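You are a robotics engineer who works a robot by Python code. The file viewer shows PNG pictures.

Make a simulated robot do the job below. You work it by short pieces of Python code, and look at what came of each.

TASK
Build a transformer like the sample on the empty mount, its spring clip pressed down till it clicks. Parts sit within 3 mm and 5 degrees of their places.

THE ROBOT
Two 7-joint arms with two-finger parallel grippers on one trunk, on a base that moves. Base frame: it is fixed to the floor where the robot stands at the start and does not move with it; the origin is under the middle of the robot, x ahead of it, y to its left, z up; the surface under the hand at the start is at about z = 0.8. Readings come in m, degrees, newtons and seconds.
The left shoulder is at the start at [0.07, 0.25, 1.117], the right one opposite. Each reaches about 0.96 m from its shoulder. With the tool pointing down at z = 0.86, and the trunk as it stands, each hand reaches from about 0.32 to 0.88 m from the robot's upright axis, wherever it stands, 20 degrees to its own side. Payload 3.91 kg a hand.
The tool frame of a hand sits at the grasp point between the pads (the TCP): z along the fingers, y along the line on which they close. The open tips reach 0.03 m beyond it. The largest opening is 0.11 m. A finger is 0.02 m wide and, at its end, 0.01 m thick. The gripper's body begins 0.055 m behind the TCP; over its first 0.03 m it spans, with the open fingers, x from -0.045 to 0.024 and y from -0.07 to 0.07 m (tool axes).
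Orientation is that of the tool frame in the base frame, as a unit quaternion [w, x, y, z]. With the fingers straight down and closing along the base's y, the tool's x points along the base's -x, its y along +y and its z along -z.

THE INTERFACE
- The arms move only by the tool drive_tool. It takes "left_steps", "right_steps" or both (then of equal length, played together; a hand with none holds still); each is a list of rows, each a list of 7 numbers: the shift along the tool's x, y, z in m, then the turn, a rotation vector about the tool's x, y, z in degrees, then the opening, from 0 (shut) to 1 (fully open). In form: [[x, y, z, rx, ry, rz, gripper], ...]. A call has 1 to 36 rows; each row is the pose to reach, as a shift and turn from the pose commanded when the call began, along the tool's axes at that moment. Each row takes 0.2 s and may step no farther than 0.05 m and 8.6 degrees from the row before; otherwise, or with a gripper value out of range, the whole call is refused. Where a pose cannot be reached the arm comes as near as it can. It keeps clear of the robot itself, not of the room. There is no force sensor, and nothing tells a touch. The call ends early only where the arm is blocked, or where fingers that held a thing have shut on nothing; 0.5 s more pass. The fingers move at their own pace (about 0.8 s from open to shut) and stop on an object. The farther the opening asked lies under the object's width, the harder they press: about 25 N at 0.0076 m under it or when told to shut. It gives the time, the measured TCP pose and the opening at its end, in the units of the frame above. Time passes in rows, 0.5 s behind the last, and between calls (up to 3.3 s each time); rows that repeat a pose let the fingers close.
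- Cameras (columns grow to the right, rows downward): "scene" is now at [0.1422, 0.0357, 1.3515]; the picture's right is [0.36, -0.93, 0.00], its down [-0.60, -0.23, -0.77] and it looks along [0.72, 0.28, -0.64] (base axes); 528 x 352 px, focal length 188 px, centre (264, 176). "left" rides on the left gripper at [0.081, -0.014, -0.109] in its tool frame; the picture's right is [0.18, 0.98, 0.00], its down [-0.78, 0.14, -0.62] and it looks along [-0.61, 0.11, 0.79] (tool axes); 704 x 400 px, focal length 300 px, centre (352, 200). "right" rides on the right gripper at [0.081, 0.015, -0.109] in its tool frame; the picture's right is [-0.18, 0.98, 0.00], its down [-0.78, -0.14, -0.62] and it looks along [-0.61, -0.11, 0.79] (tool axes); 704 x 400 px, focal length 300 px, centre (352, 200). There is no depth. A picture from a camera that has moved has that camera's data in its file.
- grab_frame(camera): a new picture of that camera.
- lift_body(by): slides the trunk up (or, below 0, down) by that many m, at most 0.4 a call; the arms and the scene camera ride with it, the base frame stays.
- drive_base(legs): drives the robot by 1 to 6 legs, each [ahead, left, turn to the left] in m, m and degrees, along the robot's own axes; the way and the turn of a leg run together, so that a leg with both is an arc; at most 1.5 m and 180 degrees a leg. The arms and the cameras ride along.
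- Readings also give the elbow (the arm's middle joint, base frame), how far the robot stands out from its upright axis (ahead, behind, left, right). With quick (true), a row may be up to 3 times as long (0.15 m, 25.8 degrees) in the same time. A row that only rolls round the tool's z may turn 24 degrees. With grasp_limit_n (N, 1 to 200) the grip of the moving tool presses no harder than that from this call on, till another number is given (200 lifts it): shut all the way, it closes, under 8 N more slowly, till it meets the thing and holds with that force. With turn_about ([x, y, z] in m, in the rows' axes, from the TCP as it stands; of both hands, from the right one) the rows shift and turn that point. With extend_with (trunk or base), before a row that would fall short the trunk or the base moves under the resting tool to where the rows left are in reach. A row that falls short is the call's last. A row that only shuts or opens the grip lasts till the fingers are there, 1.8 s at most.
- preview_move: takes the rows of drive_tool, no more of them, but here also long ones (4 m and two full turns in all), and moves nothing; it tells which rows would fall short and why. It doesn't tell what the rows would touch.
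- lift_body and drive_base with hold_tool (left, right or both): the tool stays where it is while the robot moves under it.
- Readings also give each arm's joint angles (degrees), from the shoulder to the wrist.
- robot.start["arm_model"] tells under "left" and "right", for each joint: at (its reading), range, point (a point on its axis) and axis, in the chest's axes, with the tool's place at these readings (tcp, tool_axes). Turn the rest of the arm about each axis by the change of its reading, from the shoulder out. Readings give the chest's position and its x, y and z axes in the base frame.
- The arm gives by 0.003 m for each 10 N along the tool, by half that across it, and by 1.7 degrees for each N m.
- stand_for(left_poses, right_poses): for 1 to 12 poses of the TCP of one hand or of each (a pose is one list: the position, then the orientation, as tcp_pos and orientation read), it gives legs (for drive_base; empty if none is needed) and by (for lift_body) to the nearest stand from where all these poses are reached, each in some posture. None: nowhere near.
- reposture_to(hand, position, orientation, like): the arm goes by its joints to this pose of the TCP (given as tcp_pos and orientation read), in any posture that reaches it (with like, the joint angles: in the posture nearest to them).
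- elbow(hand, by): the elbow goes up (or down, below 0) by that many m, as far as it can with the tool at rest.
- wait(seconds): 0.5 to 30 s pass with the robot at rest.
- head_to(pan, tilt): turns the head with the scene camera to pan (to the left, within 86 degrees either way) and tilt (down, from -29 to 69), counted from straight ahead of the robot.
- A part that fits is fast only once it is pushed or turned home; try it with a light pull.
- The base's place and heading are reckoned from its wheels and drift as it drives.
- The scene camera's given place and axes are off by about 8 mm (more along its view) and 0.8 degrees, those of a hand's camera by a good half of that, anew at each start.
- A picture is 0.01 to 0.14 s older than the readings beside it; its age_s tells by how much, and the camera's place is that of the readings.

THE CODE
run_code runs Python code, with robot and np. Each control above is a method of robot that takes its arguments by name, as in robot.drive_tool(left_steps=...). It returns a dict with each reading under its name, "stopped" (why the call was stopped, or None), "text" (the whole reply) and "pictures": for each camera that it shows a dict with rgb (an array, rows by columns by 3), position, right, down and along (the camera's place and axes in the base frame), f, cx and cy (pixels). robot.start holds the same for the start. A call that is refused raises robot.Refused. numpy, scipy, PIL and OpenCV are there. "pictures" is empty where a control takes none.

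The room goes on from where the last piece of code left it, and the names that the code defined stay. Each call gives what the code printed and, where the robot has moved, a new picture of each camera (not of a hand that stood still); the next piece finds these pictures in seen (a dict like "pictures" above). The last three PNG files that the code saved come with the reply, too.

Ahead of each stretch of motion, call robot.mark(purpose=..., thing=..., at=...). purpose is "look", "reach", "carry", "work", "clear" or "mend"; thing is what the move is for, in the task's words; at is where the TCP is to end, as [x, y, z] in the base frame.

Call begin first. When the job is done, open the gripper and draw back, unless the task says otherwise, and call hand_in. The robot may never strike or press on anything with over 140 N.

Request:
begin()

```text
The code runs in /workdir/runs/start0.
time_s: 0.0
left_tcp_pos: [0.4845, 0.5244, 1.064]
left_orientation: [-0.001, 0.001, 1.0, 0.0]
left_gripper_width: 0.11
left_joint angles: [71.3, 78.1, -46.6, 102.8, 91.8, -115.2, 23.6]
left_elbow: [0.1691, 0.6376, 1.0977]
right_tcp_pos: [0.5886, -0.0328, 1.0954]
right_orientation: [-0.001, 0.0, 1.0, -0.001]
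right_gripper_width: 0.11
right_joint angles: [93.7, 17.6, -69.2, 87.8, -87.3, 111.9, -108.7]
right_elbow: [0.4563, -0.3533, 1.1488]
trunk travel left (down, up): [-0.552, 0.388]
robot x, y, heading: [0.0012, -0.0022, 0.0]
stands out: [0.639, 0.29, 0.714, 0.431]
chest position: [0.004, 0.0017, 1.1162]
chest axes: [[1.0, 0.0, -0.0037], [0.0, 1.0, -0.0017], [0.0037, 0.0017, 1.0]]
head pan, tilt: [21.0, 39.6]
at 0 s; pictures: scene, right, left
```

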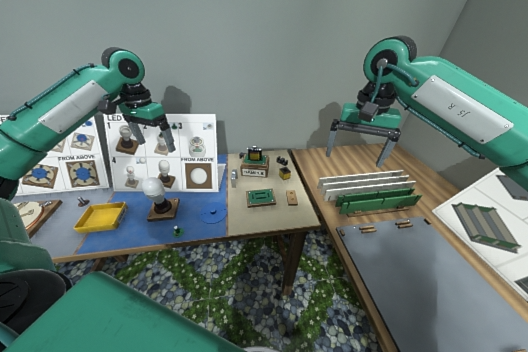

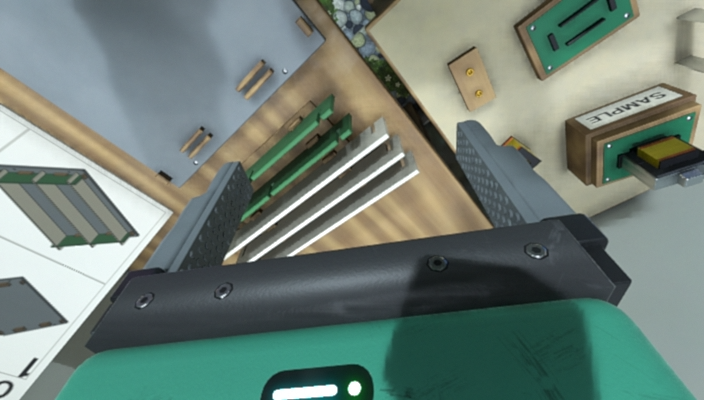

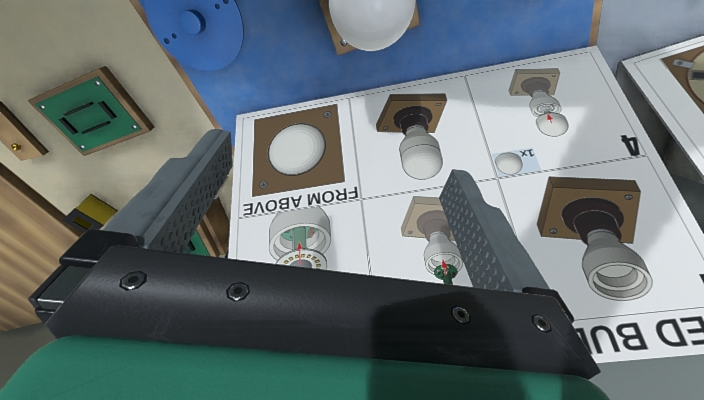

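```python
from PIL import Image
import cv2
print(robot.start.keys())
P=robot.start['pictures']
for k,v in P.items():
    print(k,{a:(np.round(b,4) if a!='rgb' else b.shape) for a,b in v.items()})
def crop(p,box,s,name):
    im=Image.fromarray(p['rgb'] if isinstance(p,dict) else p).crop(box)
    im=im.resize((int(im.width*s),int(im.height*s)),Image.BICUBIC); im.save(name)
crop(P['scene'],(215,135,325,240),9,'a.png')
crop(P['right'],(420,0,704,220),4,'b.png')
crop(P['left'],(0,30,260,290),4,'c.png')
print(robot.start['arm_model'])
```

```text
dict_keys(['stopped', 'text', 'time_s', 'left_tcp_pos', 'left_orientation', 'left_gripper_width', 'left_joint angles', 'left_elbow', 'right_tcp_pos', 'right_orientation', 'right_gripper_width', 'right_joint angles', 'right_elbow', 'trunk travel left (down, up)', 'robot x, y, heading', 'stands out', 'chest position', 'chest axes', 'head pan, tilt', 'pictures', 'arm_model'])
scene {'position': array([0.1422, 0.0357, 1.3515]), 'right': array([ 3.587e-01, -9.335e-01,  2.000e-04]), 'down': array([-0.5975, -0.2298, -0.7682]), 'along': array([ 0.7172,  0.2754, -0.6402]), 'f': np.float64(187.6), 'cx': np.float64(264.0), 'cy': np.float64(176.0), 'age_s': np.float64(0.033), 'rgb': (352, 528, 3)}
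right {'position': array([ 0.5085, -0.0183,  1.2057]), 'right': array([ 1.791e-01,  9.838e-01, -4.000e-04]), 'down': array([ 0.7763, -0.1411,  0.6144]), 'along': array([ 0.6044, -0.1104, -0.789 ]), 'f': np.float64(300.4), 'cx': np.float64(352.0), 'cy': np.float64(200.0), 'age_s': np.float64(0.026), 'rgb': (400, 704, 3)}
left {'position': array([0.4049, 0.5095, 1.1745]), 'right': array([-1.787e-01,  9.839e-01,  2.000e-04]), 'down': array([0.7761, 0.1408, 0.6147]), 'along': array([ 0.6048,  0.11  , -0.7888]), 'f': np.float64(300.4), 'cx': np.float64(352.0), 'cy': np.float64(200.0), 'age_s': np.float64(0.028), 'rgb': (400, 704, 3)}
{'left': {'at': [71.31, 78.14, -46.61, 102.85, 91.77, -115.15, 23.63], 'range': [[-66.0, 170.0], [-23.0, 147.0], [-147.0, 147.0], [2.0, 144.0], [-164.0, 164.0], [-115.0, 115.0], [-172.0, 172.0]], 'point': [[0.0659, 0.1725, 0.0009], [0.0659, 0.2481, 0.001], [0.0893, 0.3656, -0.0066], [0.1617, 0.6366, -0.0159], [0.2673, 0.612, 0.0356], [0.4753, 0.5204, 0.1436], [0.4757, 0.5205, 0.0886]], 'axis': [[0.0, -1.0, -0.0017], [0.3169, -0.0016, 0.9485], [-0.195, -0.9788, 0.0635], [0.4073, -0.1397, -0.9025], [-0.8266, 0.3639, -0.4293], [-0.4009, -0.9161, -0.0048], [-0.0063, -0.0025, 1.0]], 'slides': [False, False, False, False, False, False, False], 'tcp': [0.4765, 0.5209, -0.0464], 'tool_axes': [[-1.0, 0.0, -0.0063], [0.0, 1.0, 0.0025], [0.0063, 0.0025, -1.0]]}, 'right': {'at': [93.68, 17.63, -69.18, 87.79, -87.25, 111.94, -108.69], 'range': [[-66.0, 170.0], [-23.0, 147.0], [-147.0, 147.0], [2.0, 144.0], [-164.0, 164.0], [-115.0, 115.0], [-172.0, 172.0]], 'point': [[0.0659, -0.1763, 0.0003], [0.0659, -0.2519, 0.0002], [0.18, -0.2882, 0.0079], [0.4514, -0.3552, 0.0334], [0.5051, -0.258, 0.0791], [0.5792, -0.0372, 0.174], [0.5796, -0.037, 0.119]], 'axis': [[0.0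, -1.0, -0.0017], [0.0679, 0.0017, -0.9977], [0.9508, -0.303, 0.0643], [-0.1709, -0.3402, 0.9247], [0.2948, 0.8779, 0.3774], [-0.9473, 0.3204, -0.0054], [0.0064, 0.0022, -1.0]], 'slides': [False, False, False, False, False, False, False], 'tcp': [0.5805, -0.0367, -0.016], 'tool_axes': [[-1.0, -0.0001, -0.0064], [-0.0001, 1.0, 0.0022], [0.0064, 0.0022, -1.0]]}}
at 0 s; pictures: a.png, b.png, c.png
```

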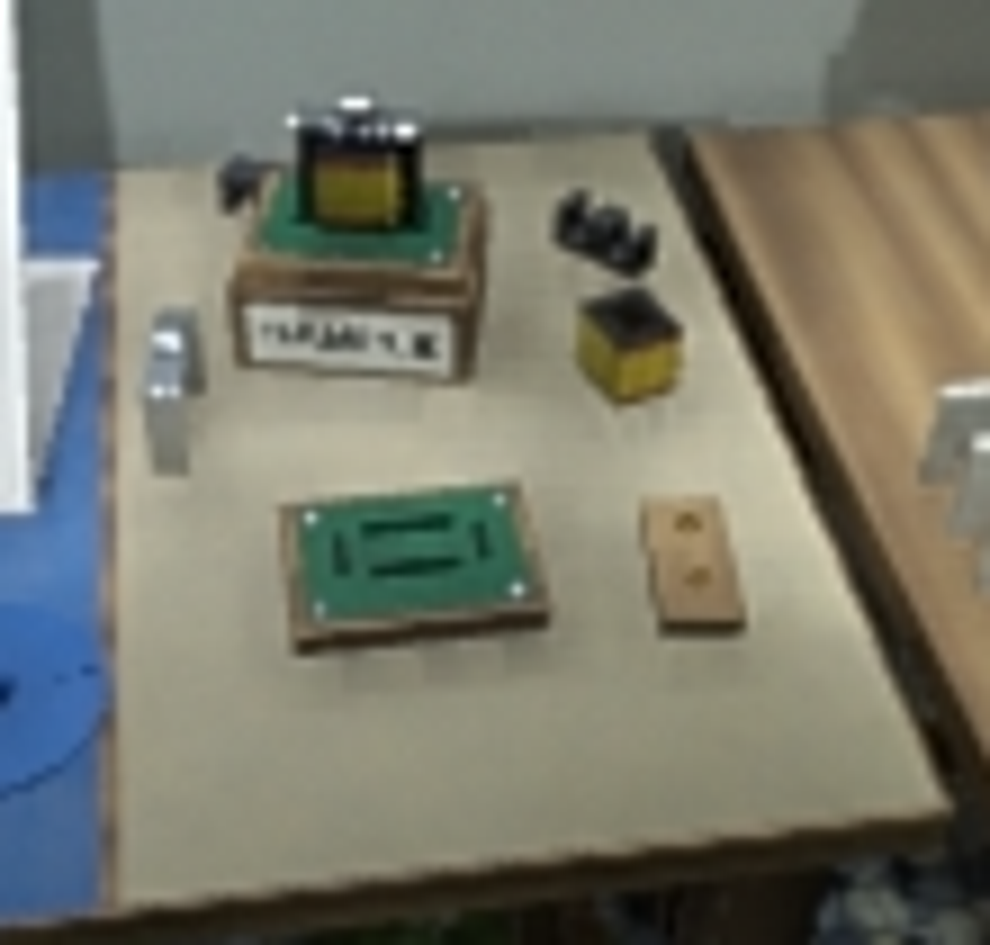

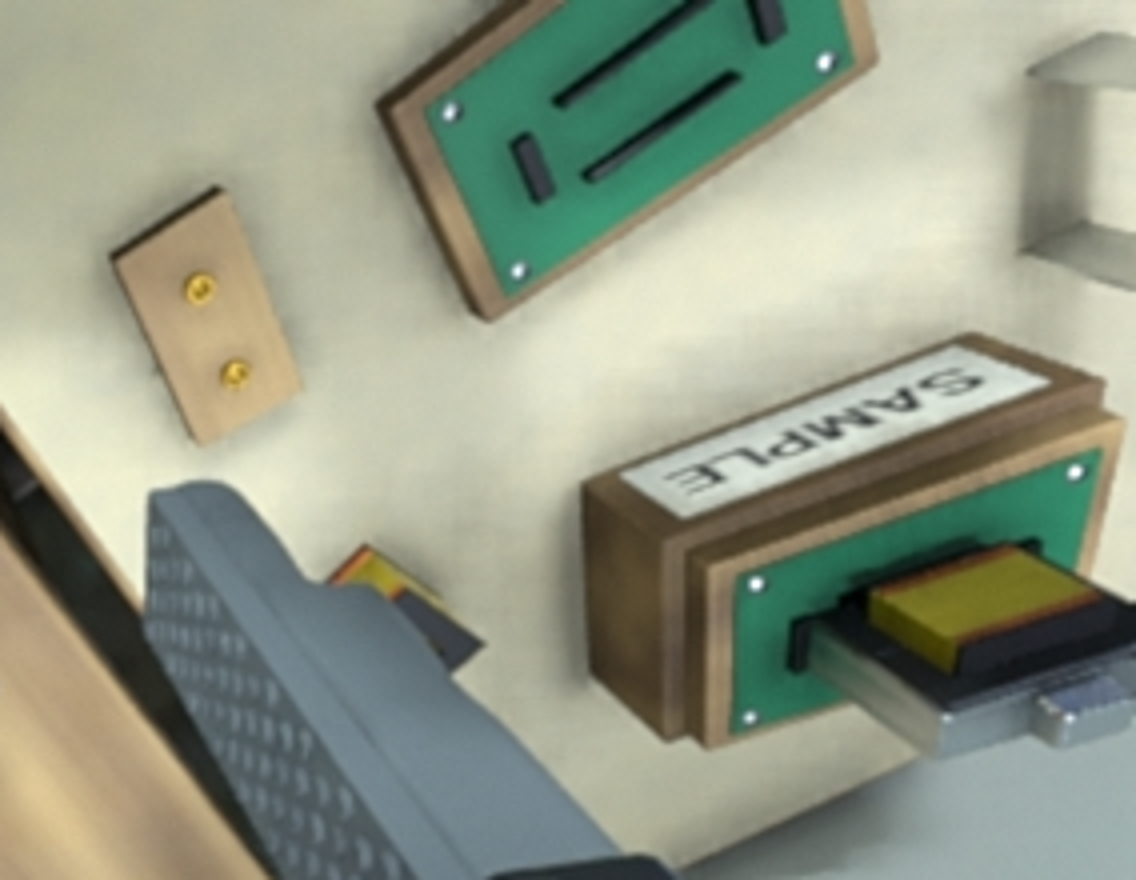

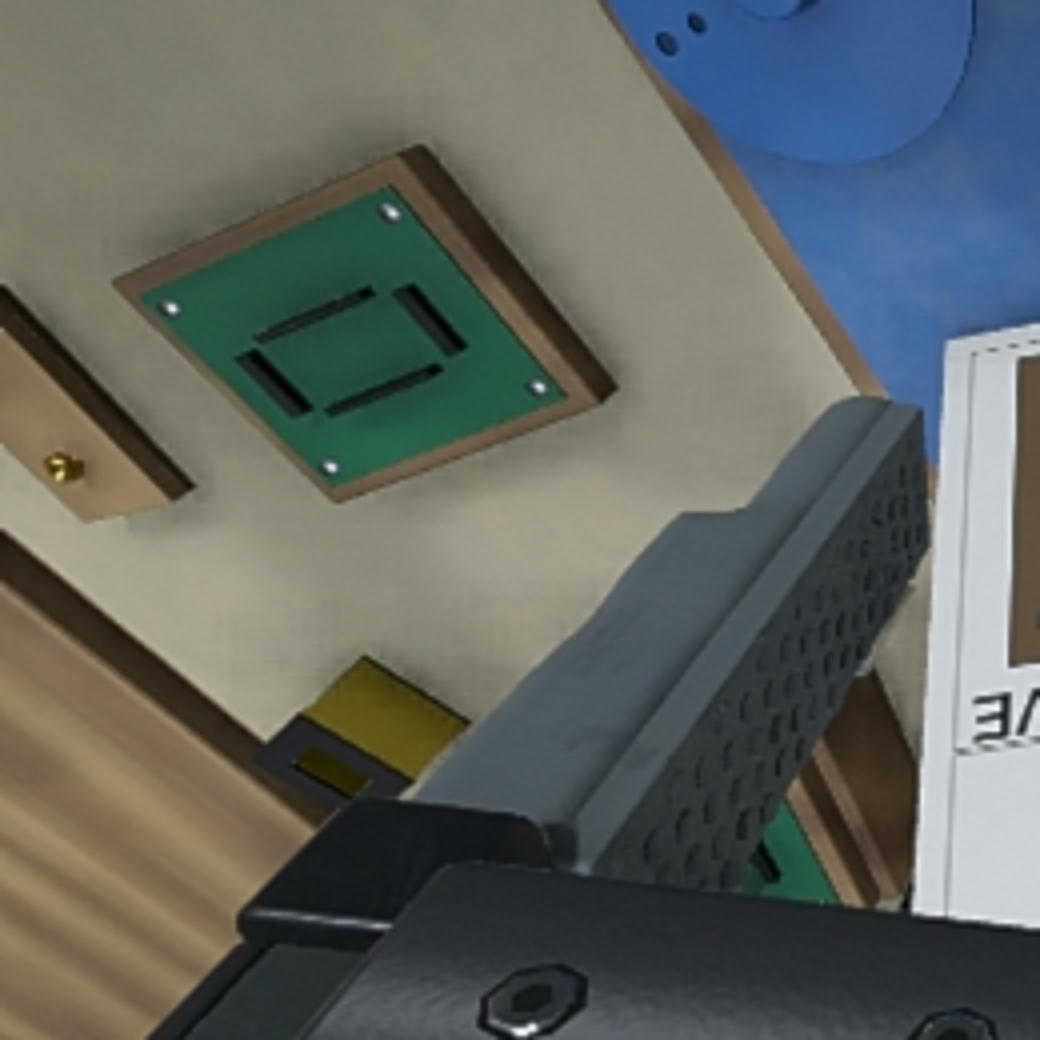

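```python
def ray(p,u,v):
    d=np.array(p['along'])+np.array(p['right'])*(u-p['cx'])/p['f']+np.array(p['down'])*(v-p['cy'])/p['f']
    return np.array(p['position']),d/np.linalg.norm(d)
def onz(p,u,v,z):
    o,d=ray(p,u,v); return o+d*(z-o[2])/d[2]
def tri(obs):
    A=np.zeros((3,3));b=np.zeros(3)
    R=[ray(*o) for o in obs]
    for o,d in R:
        M=np.eye(3)-np.outer(d,d);A+=M;b+=M@o
    x=np.linalg.solve(A,b)
    return x,[np.linalg.norm(np.cross(x-o,d)) for o,d in R]
def proj(p,X):
    d=np.array(X)-np.array(p['position']); z=d@np.array(p['along'])
    return np.stack([p['cx']+p['f']*(d@np.array(p['right']))/z,p['cy']+p['f']*(d@np.array(p['down']))/z],-1)
np.set_printoptions(precision=4,suppress=True)
S=lambda x,y:(P['scene'],215+x/9,135+y/9)
Rr=lambda x,y:(P['right'],420+x/4,y/4)
L=lambda x,y:(P['left'],x/4,30+y/4)
print('near-right screw',tri([S(517,590),Rr(451,111),L(170,307)]))
print('far-right',tri([S(499,499),Rr(519,271),L(330,467)]))
print('far-left',tri([S(311,517),Rr(826,62),L(539,386)]))
print('near-left',tri([S(320,609),L(390,211)]))
print('brass',tri([S(688,521),Rr(235,374),L(62,467)]))
print('sample screws',tri([S(437,257),Rr(756,583)]),tri([S(454,193),Rr(751,717)]))
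print('sample top',tri([S(355,103),Rr(1090,720)]))
for n,xy,z in [('E',(607,255),.8),('coil',(630,375),.8),('clip',(170,470),.8),('clip2',(180,390),.8),('dark',(240,205),.8),('tabl',(950,810),.8),('tabl',(110,905),.8),('tabl',(650,130),.8),('tabl',(115,170),.8)]:
    print(n,onz(*S(*xy),z))
```

```text
near-right screw (array([0.5994, 0.1739, 0.8283]), [np.float64(0.006182524677242916), np.float64(0.0059149586158353164), np.float64(0.0008717850498794823)])
far-right (array([0.6477, 0.2005, 0.828 ]), [np.float64(0.005347587178199145), np.float64(0.005236707307042304), np.float64(0.0009118606049940468)])
far-left (array([0.6071, 0.2728, 0.8269]), [np.float64(0.006606710686422906), np.float64(0.006384477595180335), np.float64(0.0011766728584610962)])
near-left (array([0.5579, 0.2497, 0.8336]), [np.float64(0.0027574484507654137), np.float64(0.002757448450765452)])
brass (array([0.6619, 0.1185, 0.8307]), [np.float64(0.005385314087374555), np.float64(0.004832825418300543), np.float64(0.0013876928436364667)])
sample screws (array([0.737 , 0.2629, 0.881 ]), [np.float64(0.006906948507172059), np.float64(0.006906948507172415)]) (array([0.7864, 0.2739, 0.8841]), [np.float64(0.005991337121241949), np.float64(0.005991337121241726)])
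sample top (array([0.7544, 0.3113, 0.9436]), [np.float64(0.006614926125808633), np.float64(0.006614926125808366)])
E [0.8854 0.2224 0.8   ]
coil [0.7901 0.1816 0.8   ]
clip [0.6436 0.3664 0.8   ]
clip2 [0.6975 0.3895 0.8   ]
dark [0.8565 0.4344 0.8   ]
tabl [ 0.5812 -0.0076  0.8   ]
tabl [0.4274 0.2761 0.8   ]
tabl [1.0203 0.2353 0.8   ]
tabl [0.8629 0.52   0.8   ]
at 0 s; pictures: none, as the robot has not moved
```

```python
s=P['scene']
for n,xy in [('Ltab front',(60,259)),('Ltab front',(227,237)),('corner',(320,225)),('Rtab edge',(323,222)),('Rtab edge',(385,345)),('Rtab far',(292,150)),('board bl',(113,192)),('board br',(219,192)),('board2 br',(108,188)),('board2 bl',(15,196))]:
    print(n,onz(s,*xy,.812))
# board top right corner
print(tri([(s,219,192),(P['left'],237,115)]))
print(tri([(s,113,192),(P['left'],597,46)]))
print(tri([(s,218,158),(P['left'],230,218)]))
o,d=ray(s,216,114);print(o,d)
crop(s,(0,0,528,352),2.5,'a.png')
q=lambda yaw:[0,-np.sin(np.radians(yaw)/2),np.cos(np.radians(yaw)/2),0]
print(robot.stand_for(left_poses=[[0.83,0.42,0.84]+q(30),[0.6,0.22,0.87]+q(30),[0.655,0.37,0.87]+q(30)],right_poses=[[0.86,0.215,0.84]+q(10),[0.6,0.22,0.85]+q(30)]))
```

```text
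Ltab front [0.1768 0.69   0.812 ]
Ltab front [0.4163 0.2689 0.812 ]
corner [ 0.571  -0.0049  0.812 ]
Rtab edge [ 0.5873 -0.0128  0.812 ]
Rtab edge [ 0.3084 -0.1805  0.812 ]
Rtab far [1.005  0.2054 0.812 ]
board bl [0.4307 0.8055 0.812 ]
board br [0.5857 0.4024 0.812 ]
board2 br [0.4401 0.8471 0.812 ]
board2 bl [0.2747 1.1485 0.812 ]
(array([0.5743, 0.3958, 0.8215]), [np.float64(0.002938032243982805), np.float64(0.0029380322439829733)])
(array([0.4214, 0.7724, 0.8328]), [np.float64(0.0032687924706081895), np.float64(0.003268792470608343)])
(array([0.639 , 0.4191, 0.9367]), [np.float64(0.0037905861650851455), np.float64(0.003790586165085187)])
[0.1422 0.0357 1.3515] [ 0.7592  0.5445 -0.3565]
{'stopped': None, 'text': 'legs: [[0.225, 0.225, 0.0]]\nby: 0.0', 'legs': [[0.225, 0.225, 0.0]], 'by': 0.0, 'pictures': {}}
at 0 s; pictures: scene, a.png
```

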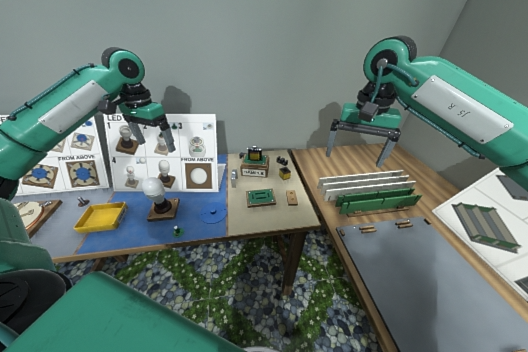

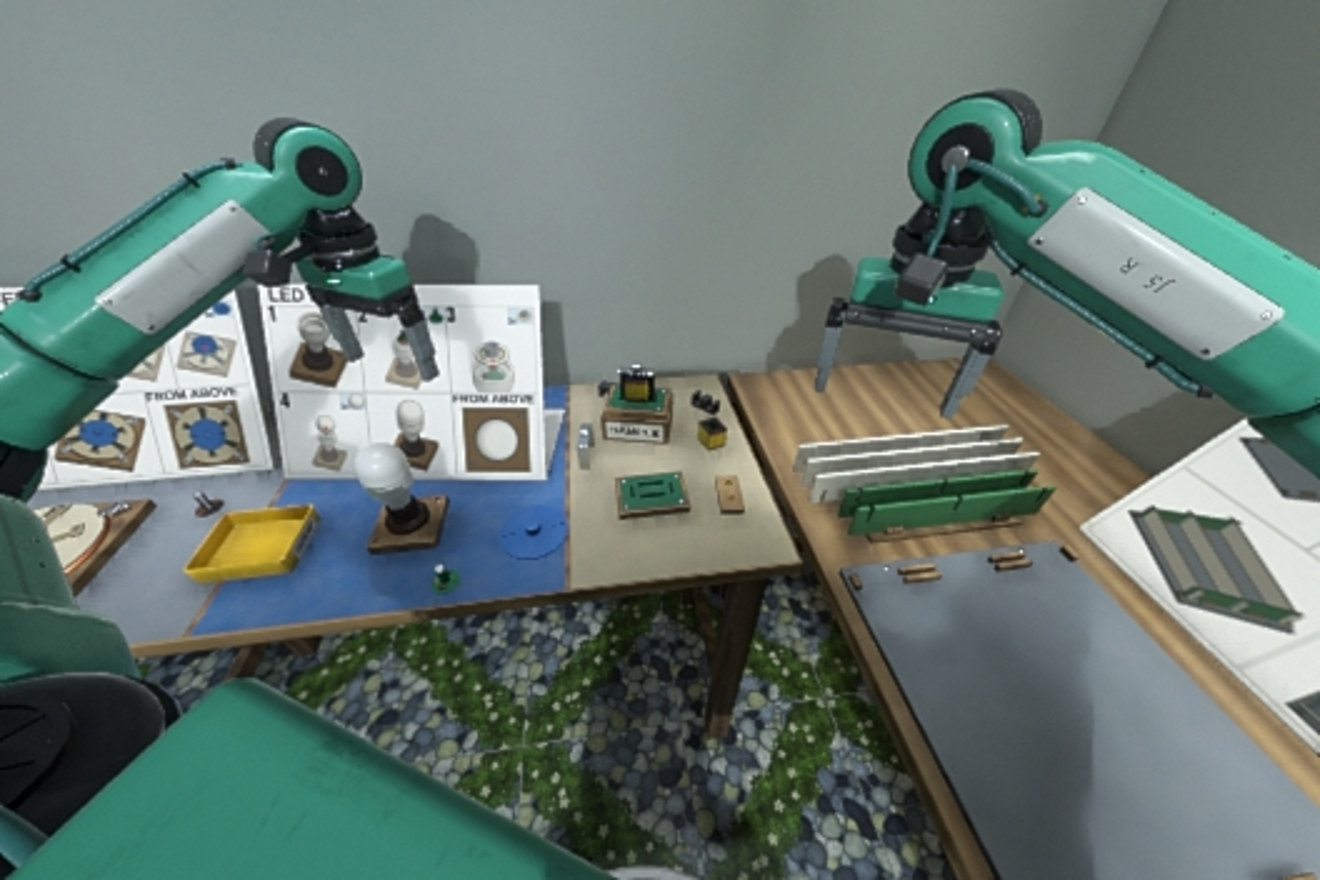

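```python
robot.mark(purpose="reach",thing="transformer parts",at=[0.66,0.39,1.095])
r=robot.drive_base(legs=[[0.165,0.08,30]])
print(r['text'])
```

```text
time_s: 2.5
left_tcp_pos: [0.2971, 0.8144, 1.0649]
left_orientation: [-0.001, -0.259, 0.966, -0.001]
left_gripper_width: 0.11
left_joint angles: [71.3, 78.1, -46.6, 102.8, 91.8, -115.2, 23.6]
left_elbow: [-0.0343, 0.7527, 1.097]
right_tcp_pos: [0.6651, 0.3825, 1.0972]
right_orientation: [-0.001, -0.258, 0.966, -0.002]
right_gripper_width: 0.11
right_joint angles: [93.7, 17.6, -69.2, 87.7, -87.2, 112.0, -108.7]
right_elbow: [0.7103, 0.0381, 1.1479]
trunk travel left (down, up): [-0.552, 0.388]
robot x, y, heading: [0.1381, 0.1172, 29.7]
stands out: [0.639, 0.29, 0.713, 0.431]
chest position: [0.1404, 0.1218, 1.1166]
chest axes: [[0.8669, 0.4985, -0.0035], [-0.4985, 0.8669, -0.0014], [0.0023, 0.003, 1.0]]
head pan, tilt: [21.0, 39.6]
at 3 s; pictures: scene, right, left
```

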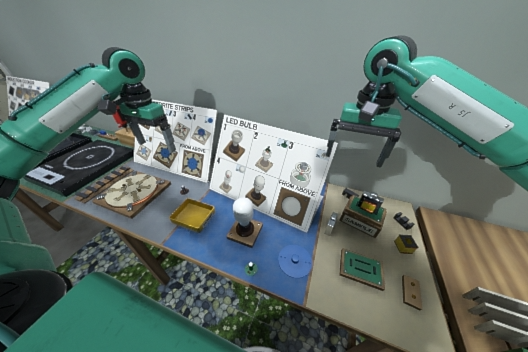

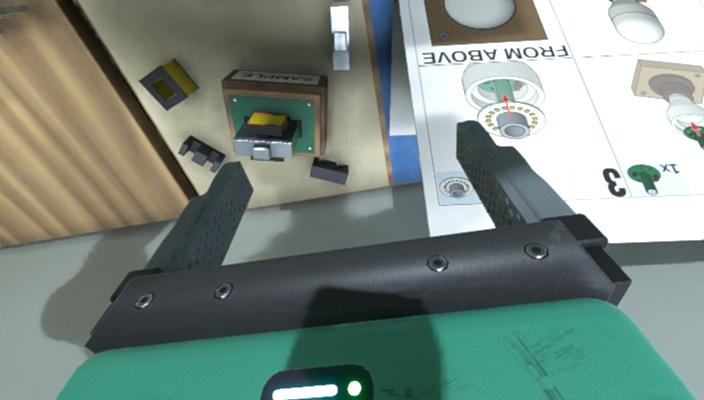

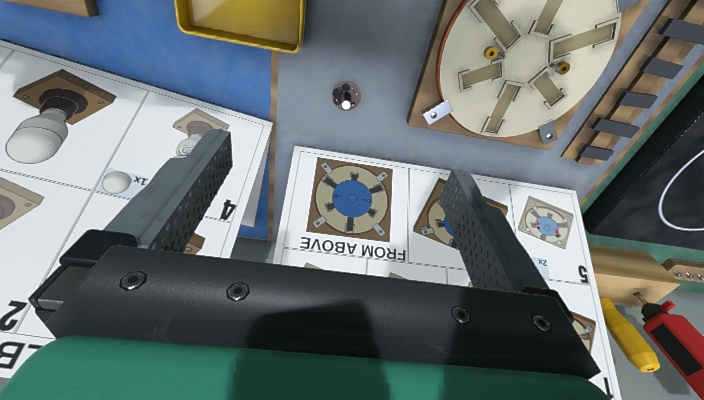

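```python
P1=dict(seen); last=r
crop(P1['right'],(125,0,385,200),5,'a.png')
crop(P1['scene'],(315,175,435,315),8,'b.png')
crop(P1['right'],(215,60,335,170),9,'c.png')
for k in P1: print(k,{a:(np.round(b,4)) for a,b in P1[k].items() if a!='rgb'})
```

```text
scene {'position': array([0.2435, 0.2197, 1.3516]), 'right': array([ 0.7763, -0.6304,  0.0001]), 'down': array([-0.4034, -0.4969, -0.7684]), 'along': array([ 0.4844,  0.5964, -0.64  ]), 'f': np.float64(187.6), 'cx': np.float64(264.0), 'cy': np.float64(176.0), 'age_s': np.float64(0.02)}
right {'position': array([0.5884, 0.3571, 1.2052]), 'right': array([-0.3371,  0.9415, -0.0028]), 'down': array([0.7418, 0.2675, 0.615 ]), 'along': array([ 0.5798,  0.2052, -0.7885]), 'f': np.float64(300.4), 'cx': np.float64(352.0), 'cy': np.float64(200.0), 'age_s': np.float64(0.046)}
left {'position': array([0.2358, 0.7615, 1.1755]), 'right': array([-0.6449,  0.7643, -0.0019]), 'down': array([0.6031, 0.5103, 0.6132]), 'along': array([ 0.4696,  0.3942, -0.7899]), 'f': np.float64(300.4), 'cx': np.float64(352.0), 'cy': np.float64(200.0), 'age_s': np.float64(0.049)}
at 3 s; pictures: a.png, b.png, c.png
```

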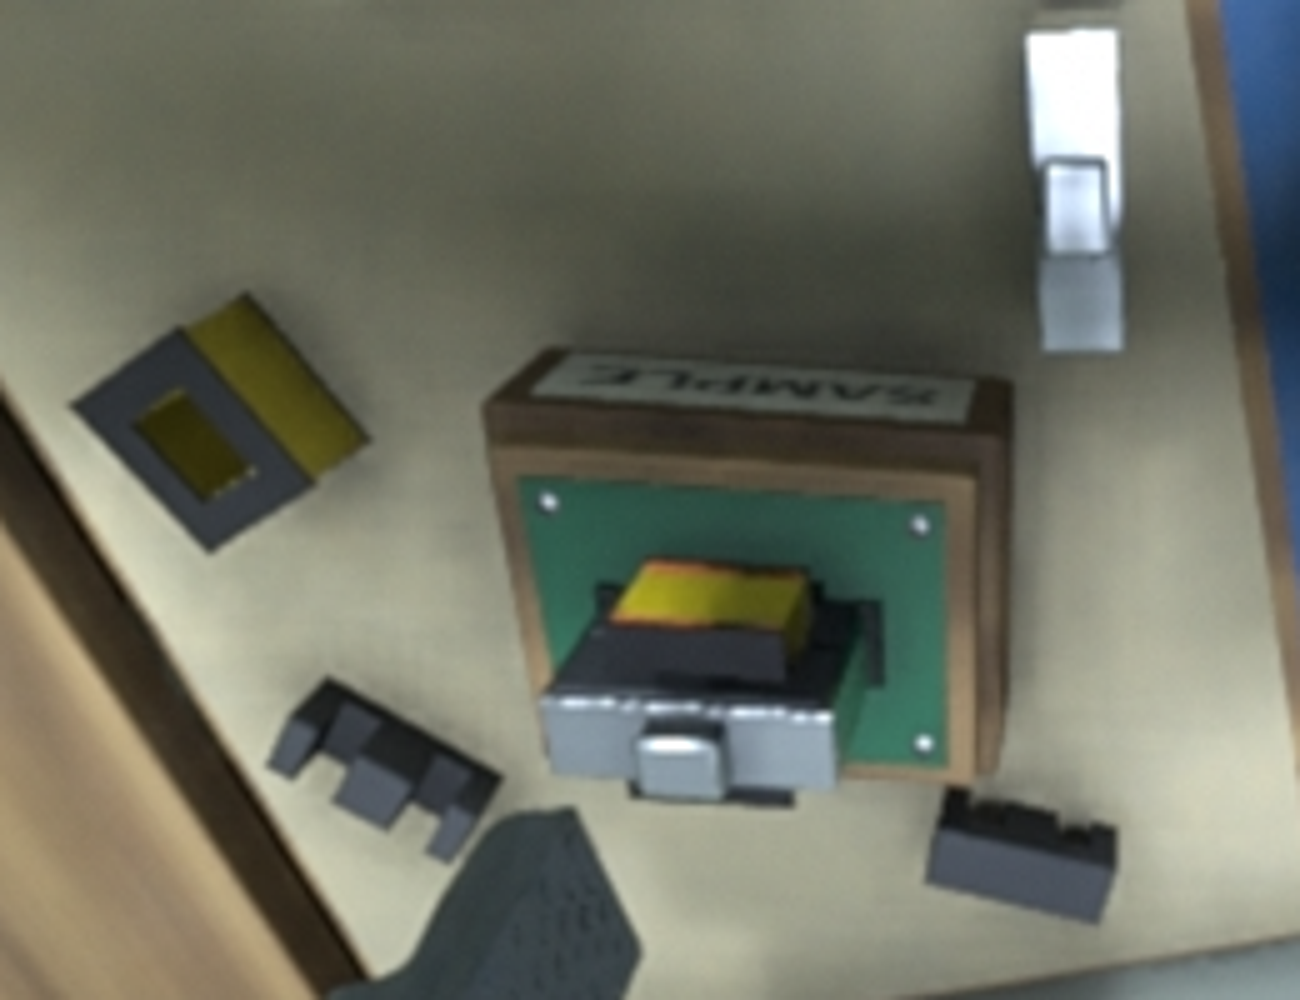

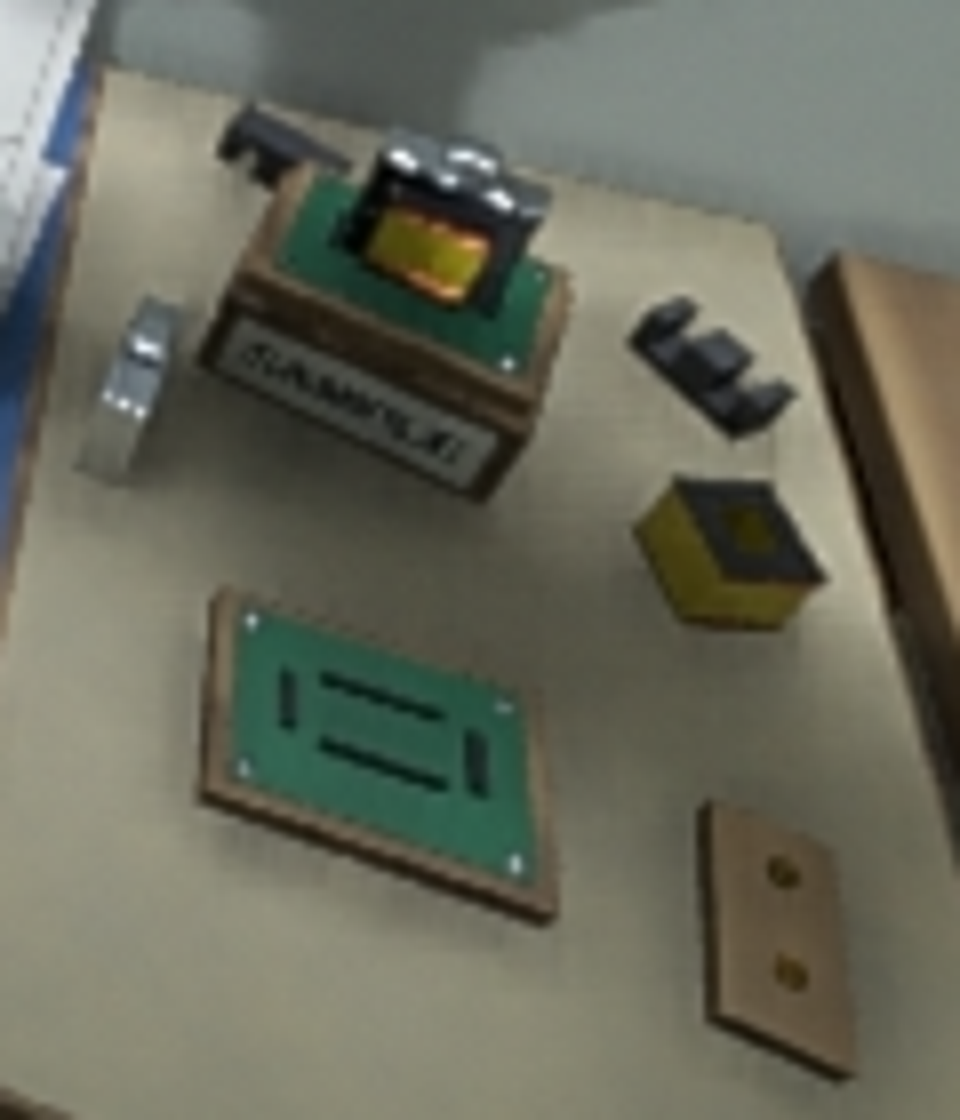

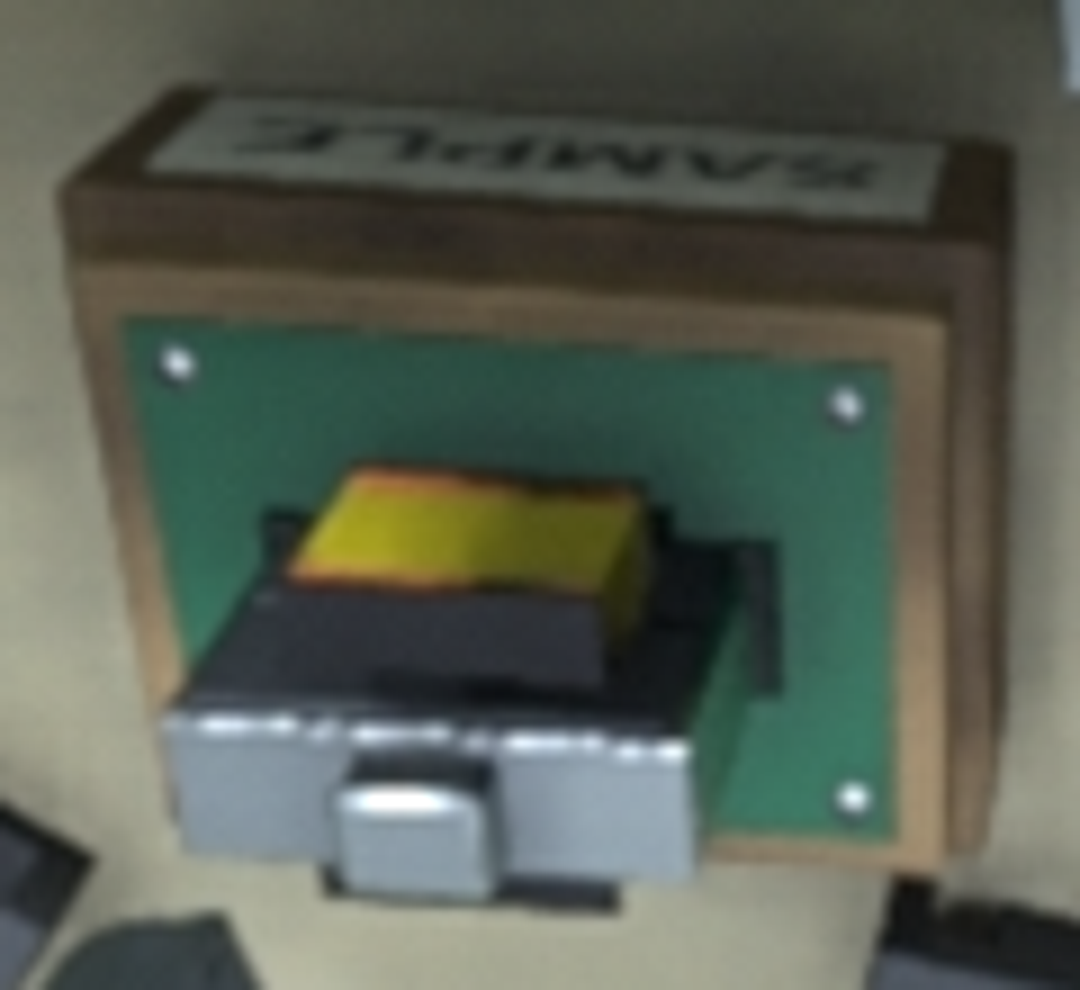

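```python
from scipy.spatial.transform import Rotation as Rot
R30=Rot.from_euler('z',30,degrees=True).as_matrix()
uv=lambda X:np.array(X)@R30
xy=lambda U:np.array(U)@R30.T
A=lambda x,y:(P1['right'],125+x/5,y/5)
B=lambda x,y:(P1['scene'],315+x/8,175+y/8)
def T(n,*o):
    x,e=tri(list(o)); print(n,'uv',uv(x),'err',np.round(np.array(e)*1000,1))
T('s screw nr',A(548,501),Rr(756,583))
T('s screw nl',A(920,524),Rr(1075,472))
T('s screw nr',A(548,501),B(507,362))
T('s box bottom nr',A(553,346),Rr(583,484))
T('s box bottom nl',A(1012,380),Rr(972,333))
T('s box bottom nr',A(553,346),B(482,502))
T('clip top nr',A(545,692),Rr(945,712))
T('coil top',A(70,405),B(826,580))
T('coil top',A(181,326),B(727,577))
T('coil top',A(316,484),B(675,479))
T('coil top',A(211,553),B(770,481))
T('coil bot',A(372,440),B(633,528))
T('coil bot',A(372,440),Rr(366,545))
T('coil top',A(316,484),Rr(485,644))
T('E bot',A(329,677),B(736,439))
T('E bot',A(504,777),B(629,340))
T('E2 top',A(1101,922),B(250,103))
for z in (.81,.815,.82):
  print(z)
  for n,p_,h in [('Eb1',A(329,677),0),('Eb2',A(504,777),0),('Et',A(268,765),.022),('Et',A(450,864),.022),('E2',A(935,826),.022),('E2',A(1116,866),.022),('E2',A(1101,922),.022),('E2',A(925,881),.022),('E2b',A(1117,826),0),('clipfoot',A(1042,351),0),('clipfoot',A(1124,351),0),('cliptop',A(1027,32),.045),('cliptop',A(1119,29),.045),('back edge',A(900,998),0),('back edge',A(1300,935),0)]:
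    print(n,uv(onz(*p_,z+h)))
```

```text
s screw nr uv [ 0.782  -0.1388  0.8624] err [2.3 2.3]
s screw nl uv [ 0.803  -0.0566  0.8619] err [1.8 1.8]
s screw nr uv [ 0.7796 -0.1335  0.8774] err [0.3 0.3]
s box bottom nr uv [ 0.7633 -0.1511  0.7975] err [1.4 1.4]
s box bottom nl uv [ 0.7922 -0.0367  0.7972] err [1.9 1.9]
s box bottom nr uv [ 0.7611 -0.1449  0.8149] err [0.1 0.1]
clip top nr uv [ 0.8034 -0.1298  0.9202] err [2.1 2.1]
coil top uv [ 0.7477 -0.2486  0.8439] err [0.8 0.8]
coil top uv [ 0.7369 -0.2152  0.8425] err [0. 0.]
coil top uv [ 0.7755 -0.2035  0.8427] err [0.3 0.3]
coil top uv [ 0.7863 -0.2367  0.8442] err [0.1 0.1]
coil bot uv [ 0.7758 -0.2035  0.8079] err [0.3 0.3]
coil bot uv [ 0.7763 -0.2204  0.7596] err [12.7 12.7]
coil top uv [ 0.7762 -0.2073  0.8326] err [2.2 2.2]
E bot uv [ 0.8351 -0.2476  0.8103] err [0.4 0.4]
E bot uv [ 0.873  -0.2108  0.8137] err [0.7 0.7]
E2 top uv [ 0.9316 -0.0405  0.8487] err [0.3 0.3]
0.81
Eb1 [ 0.8351 -0.2473  0.81  ]
Eb2 [ 0.8745 -0.212   0.81  ]
Et [ 0.8487 -0.2632  0.832 ]
Et [ 0.8886 -0.2277  0.832 ]
E2 [ 0.9013 -0.0836  0.832 ]
E2 [ 0.9241 -0.0346  0.832 ]
E2 [ 0.943  -0.0428  0.832 ]
E2 [ 0.9192 -0.0914  0.832 ]
E2b [ 0.9238 -0.0345  0.81  ]
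clipfoot [ 0.785  -0.0273  0.81  ]
clipfoot [ 0.7886 -0.0071  0.81  ]
cliptop [ 0.7152 -0.0125  0.855 ]
cliptop [0.718  0.0054 0.855 ]
back edge [ 0.9765 -0.1182  0.81  ]
back edge [0.9744 0.016  0.81  ]
0.815
Eb1 [ 0.8332 -0.244   0.815 ]
Eb2 [ 0.8721 -0.2092  0.815 ]
Et [ 0.8466 -0.2594  0.837 ]
Et [ 0.886  -0.2245  0.837 ]
E2 [ 0.8985 -0.0822  0.837 ]
E2 [ 0.9209 -0.0339  0.837 ]
E2 [ 0.9396 -0.042   0.837 ]
E2 [ 0.9161 -0.09    0.837 ]
E2b [ 0.9208 -0.0339  0.815 ]
clipfoot [ 0.7837 -0.0268  0.815 ]
clipfoot [ 0.7873 -0.0069  0.815 ]
cliptop [ 0.7148 -0.0121  0.86  ]
cliptop [0.7175 0.0056 0.86  ]
back edge [ 0.9729 -0.1165  0.815 ]
back edge [0.9708 0.016  0.815 ]
0.82
Eb1 [ 0.8314 -0.2407  0.82  ]
Eb2 [ 0.8698 -0.2063  0.82  ]
Et [ 0.8444 -0.2557  0.842 ]
Et [ 0.8833 -0.2212  0.842 ]
E2 [ 0.8956 -0.0809  0.842 ]
E2 [ 0.9178 -0.0333  0.842 ]
E2 [ 0.9362 -0.0413  0.842 ]
E2 [ 0.913  -0.0886  0.842 ]
E2b [ 0.9178 -0.0333  0.82  ]
clipfoot [ 0.7825 -0.0262  0.82  ]
clipfoot [ 0.7861 -0.0066  0.82  ]
cliptop [ 0.7144 -0.0117  0.865 ]
cliptop [0.7171 0.0057 0.865 ]
back edge [ 0.9692 -0.1148  0.82  ]
back edge [0.9672 0.016  0.82  ]
at 3 s; pictures: none, as the robot has not moved
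```

```python
def warp(p,O,a,b,W,H,res):
    jj,ii=np.meshgrid(np.arange(W),np.arange(H))
    X=np.array(O)+jj[...,None]*res*np.array(a)+ii[...,None]*res*np.array(b)
    m=proj(p,xy(X)).astype(np.float32)
    return cv2.remap(p['rgb'],m[...,0]-.5,m[...,1]-.5,cv2.INTER_CUBIC)
rows=[]
for u in (0.98,1.03,1.08):
    a=warp(P1['scene'],[u,0.3,1.2],[0,-1,0],[0,0,-1],600,300,.002)
    b=warp(P1['right'],[u,0.3,1.2],[0,-1,0],[0,0,-1],600,300,.002)
    im=np.hstack([a,b]); im=np.clip((im.astype(float)-60)*2.2,0,255).astype(np.uint8)
    im[::50]=(255,0,0); im[:,::50]=(255,0,0)
    rows.append(im)
Image.fromarray(np.vstack(rows)).save('a.png')
crop(P1['scene'],(0,0,528,352),2.5,'b.png')
crop(P1['right'],(0,0,704,400),2,'c.png')
```

```text
at 3 s; pictures: a.png, b.png, c.png
```

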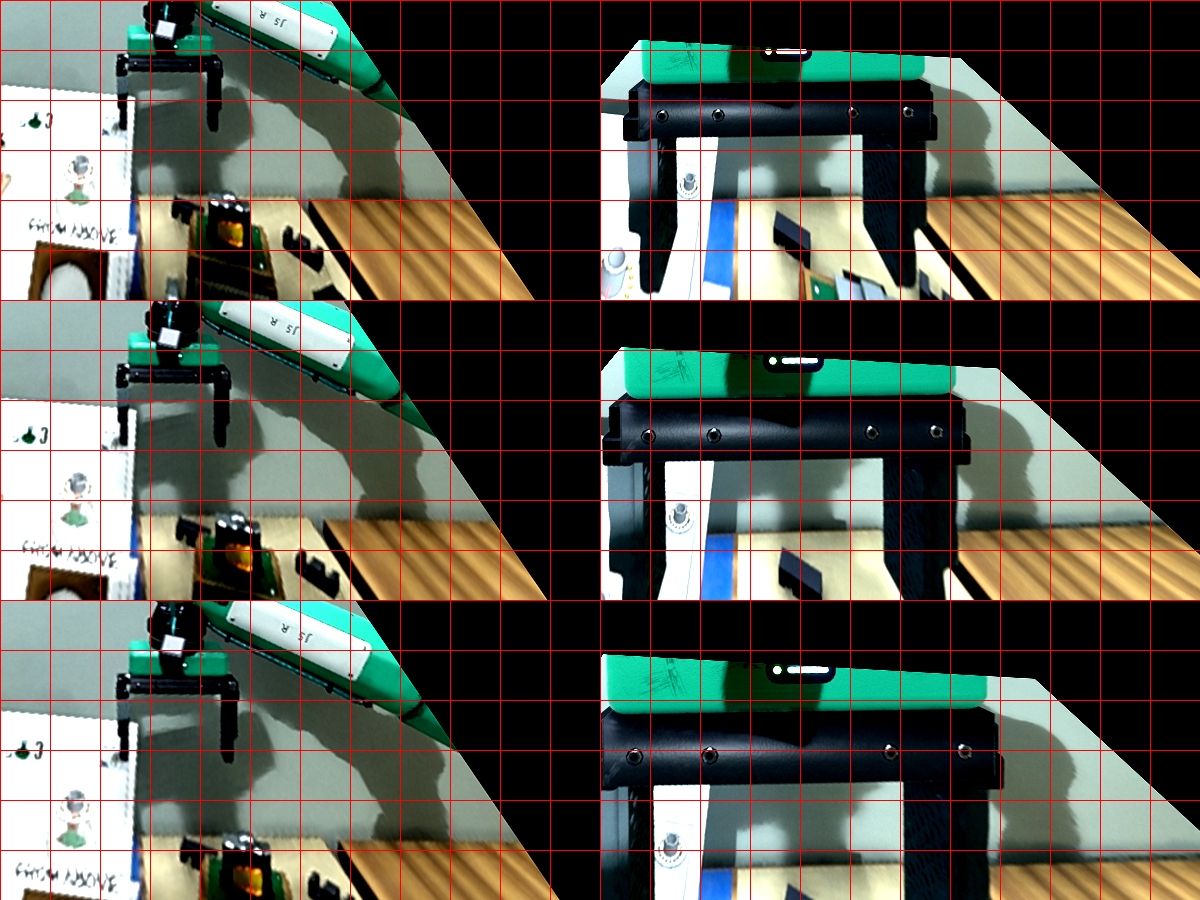

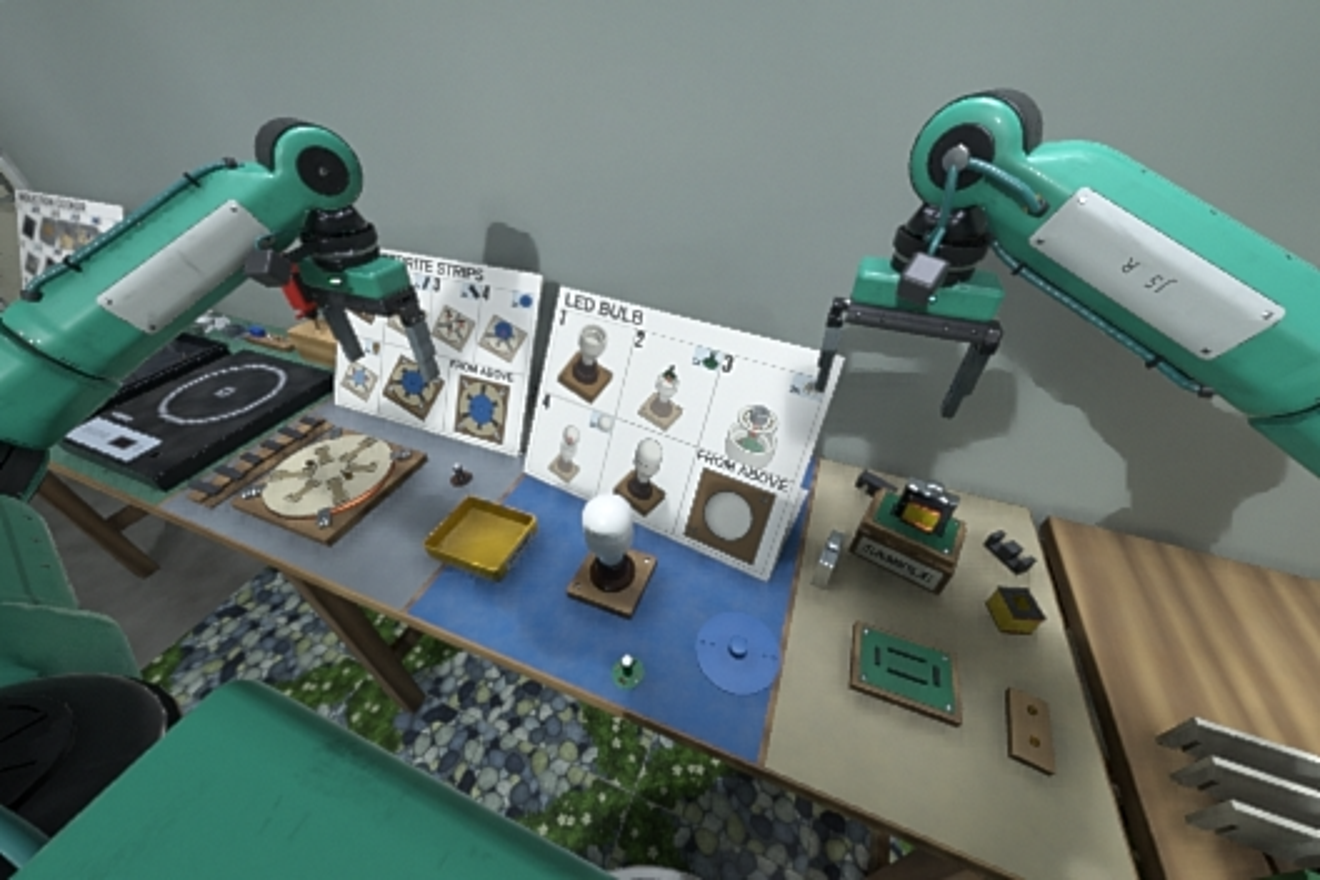

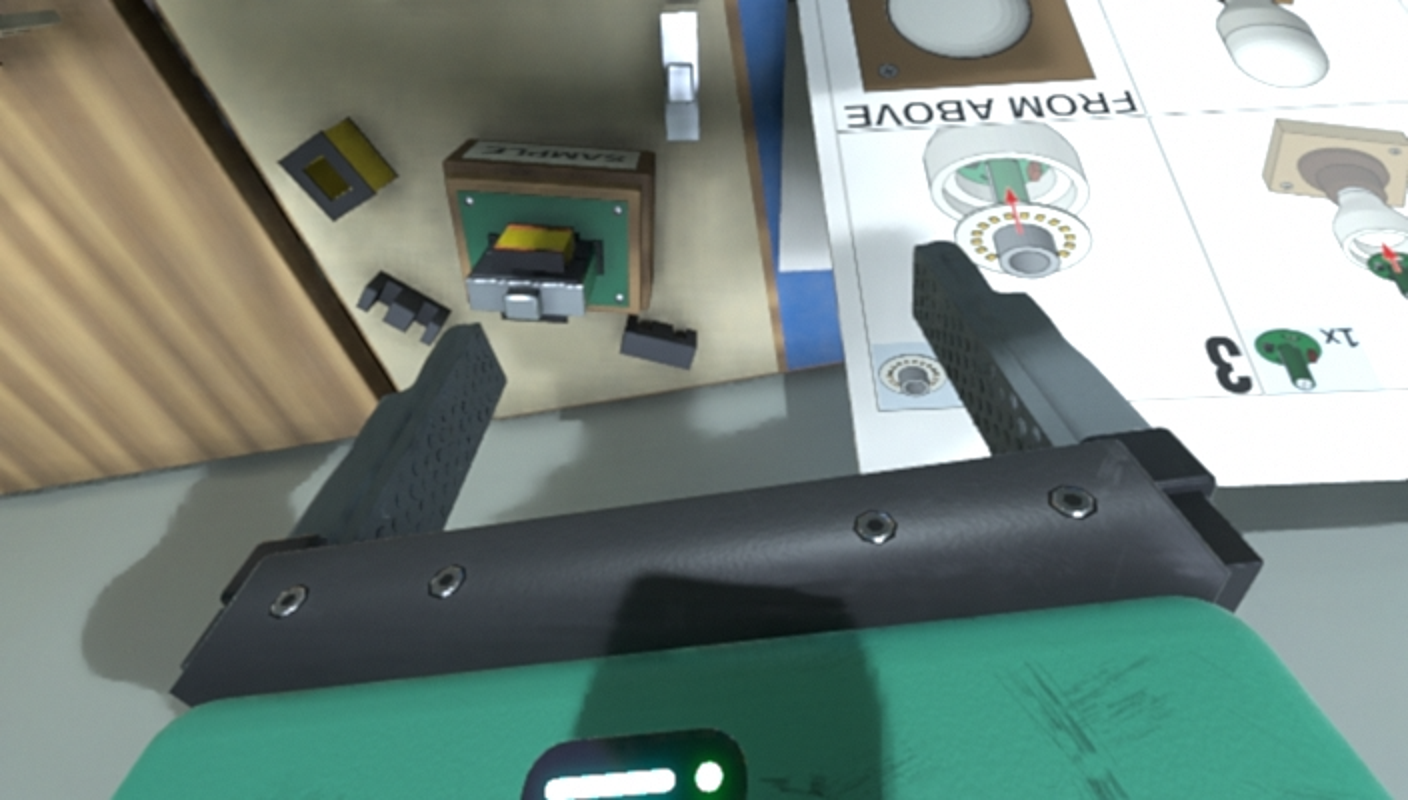

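```python
from scipy.spatial.transform import Slerp
g=robot.grab_frame(camera='right'); print(g['text']); print({a:b for a,b in g['pictures']['right'].items() if a!='rgb'})
Rdown=np.diag([-1.,1,-1])
def ori(yaw,lean=0,roll=0):
    # tool orientation in the table (uv) frame; lean>0: fingers point forward
    return Rot.from_euler('z',yaw,degrees=True).as_matrix()@Rot.from_euler('y',-lean,degrees=True).as_matrix()@Rot.from_euler('x',roll,degrees=True).as_matrix()@Rdown
def meas(r):
    q=r['right_orientation']; return uv(r['right_tcp_pos']),R30.T@Rot.from_quat([q[1],q[2],q[3],q[0]]).as_matrix()
def ypr(R): 
    e=Rot.from_matrix(R@Rdown.T).as_euler('ZYX',degrees=True); return np.array([e[0],-e[1],e[2]])
p,R=meas(last); print(p,ypr(R))
cmd=[np.array([0.7677,-0.0005,1.0955]),ori(-0.1)]
def mkrows(poses):
    p0,R0=cmd
    return [list(map(float,list(R0.T@(np.array(p)-p0))+list(Rot.from_matrix(R0.T@R).as_rotvec(degrees=True))+[g])) for p,R,g in poses]
pv=lambda ps:print(robot.preview_move(right_steps=mkrows(ps))['text'])
pv([([0.80,-0.17,1.04],ori(-25),.8),([0.865,-0.24,0.93],ori(-48),.7),([0.865,-0.24,0.84],ori(-48),.7),([0.865,-0.24,0.95],ori(-48),.7),([0.634,-0.11,0.92],ori(0),.7),([0.634,-0.11,0.86],ori(0),.7),([0.75,-0.08,1.02],ori(-10),.7),([0.922,-0.063,1.0],ori(-25,10),.7),([0.922,-0.063,0.845],ori(-25,10),.7),([0.85,-0.063,1.02],ori(0),.7),([0.634,-0.11,0.92],ori(0),.7),([0.75,-0.008,0.95],ori(78),.7),([0.75,-0.008,0.89],ori(78),.7)])
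```

```text
taken
{'position': array([0.5884, 0.3571, 1.2052]), 'right': array([-0.3371,  0.9415, -0.0028]), 'down': array([0.7418, 0.2675, 0.615 ]), 'along': array([ 0.5798,  0.2052, -0.7885]), 'f': 300.4, 'cx': 352.0, 'cy': 200.0, 'age_s': 0.046}
[ 0.7672 -0.0013  1.0972] [-0.0932 -0.1699 -0.1919]
right hand would fall short: row 12, 13 (row 12: joint 7 at its end (1 is at the shoulder); short by 0.022 m and 11.0 degrees; another posture of the arm reaches the last pose; with extend_with the robot looks for a place from which the rows are in reach)
at 3 s; pictures: scene
```

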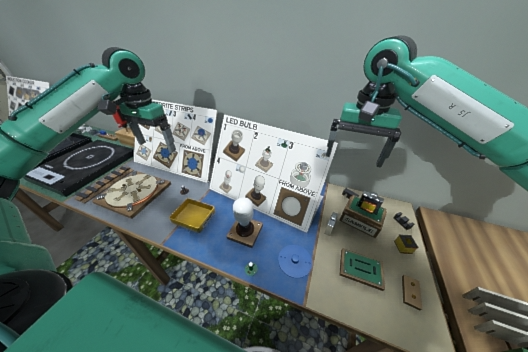

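```python
from scipy.interpolate import PchipInterpolator
grip=[1.0]; LOG=[]
def plan(wps,vmax=0.04,wmax=7.5,ease=True):
    ps=[cmd[0]]+[np.array(w[0],float) for w in wps]; Rs=[cmd[1]]+[w[1] for w in wps]; gs=[grip[0]]+[w[2] for w in wps]
    rv=[Rot.from_matrix(Rs[0].T@R).as_rotvec(degrees=True) for R in Rs]
    t=[0]
    for i in range(1,len(ps)):
        t.append(t[-1]+max(np.linalg.norm(ps[i]-ps[i-1])/vmax,np.linalg.norm(rv[i]-rv[i-1])/wmax,1e-3))
    F=PchipInterpolator(t,np.hstack([ps,rv,np.array(gs)[:,None]]))
    n=max(1,int(np.ceil(t[-1])))
    while True:
        w=np.ones(n)
        if ease and n>=4: w[0]=.5; w[-1]=.35; w[-2]=.7
        s=np.cumsum(w)/w.sum()*t[-1]; V=F(np.r_[0,s]); d=np.diff(V,axis=0)
        if np.linalg.norm(d[:,:3],axis=1).max()<=min(0.049,vmax*1.2) and np.linalg.norm(d[:,3:6],axis=1).max()<=8.4: break
        n+=1
    return [(v[:3],Rs[0]@Rot.from_rotvec(v[3:6],degrees=True).as_matrix(),float(np.clip(v[6],0,1))) for v in V[1:]]
def run(poses,**kw):
    global last
    r=robot.drive_tool(right_steps=mkrows(poses),**kw); last=r
    cmd[0]=np.array(poses[-1][0],float); cmd[1]=poses[-1][1]; grip[0]=poses[-1][2]
    p,R=meas(r)
    print('rows',len(poses),'stopped',r['stopped'],'t',r['time_s']); print('cmd',cmd[0],ypr(cmd[1]),'\nmeas',p,ypr(R),'w',r['right_gripper_width'],r['right_joint angles'],'elbow',uv(r['right_elbow']),'chest z',r['chest position'][2])
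    LOG.append((cmd[0].copy(),cmd[1].copy(),r))
    return r
def mark(purpose,thing,at): robot.mark(purpose=purpose,thing=thing,at=[float(round(a,4)) for a in xy(at)])
V={'1':dict(P1['right'],cmd=(cmd[0].copy(),cmd[1].copy()))}
mark('reach','lower E core',[0.862,-0.238,0.96])
r=run(plan([([0.825,-0.17,1.04],ori(-30),.8),([0.862,-0.238,0.96],ori(-48),.72)]))
print(r['pictures'].keys())
```

```text
rows 9 stopped None t 5.4
cmd [ 0.862 -0.238  0.96 ] [-48.  -0.   0.] 
meas [ 0.8617 -0.2379  0.9636] [-47.8322  -0.0777  -0.2442] w 0.079 [93.3, 40.6, -89.6, 81.1, -87.9, 92.9, -91.8] elbow [ 0.5631 -0.4618  1.1341] chest z 1.1164
dict_keys([])
at 5 s; pictures: scene, right
```

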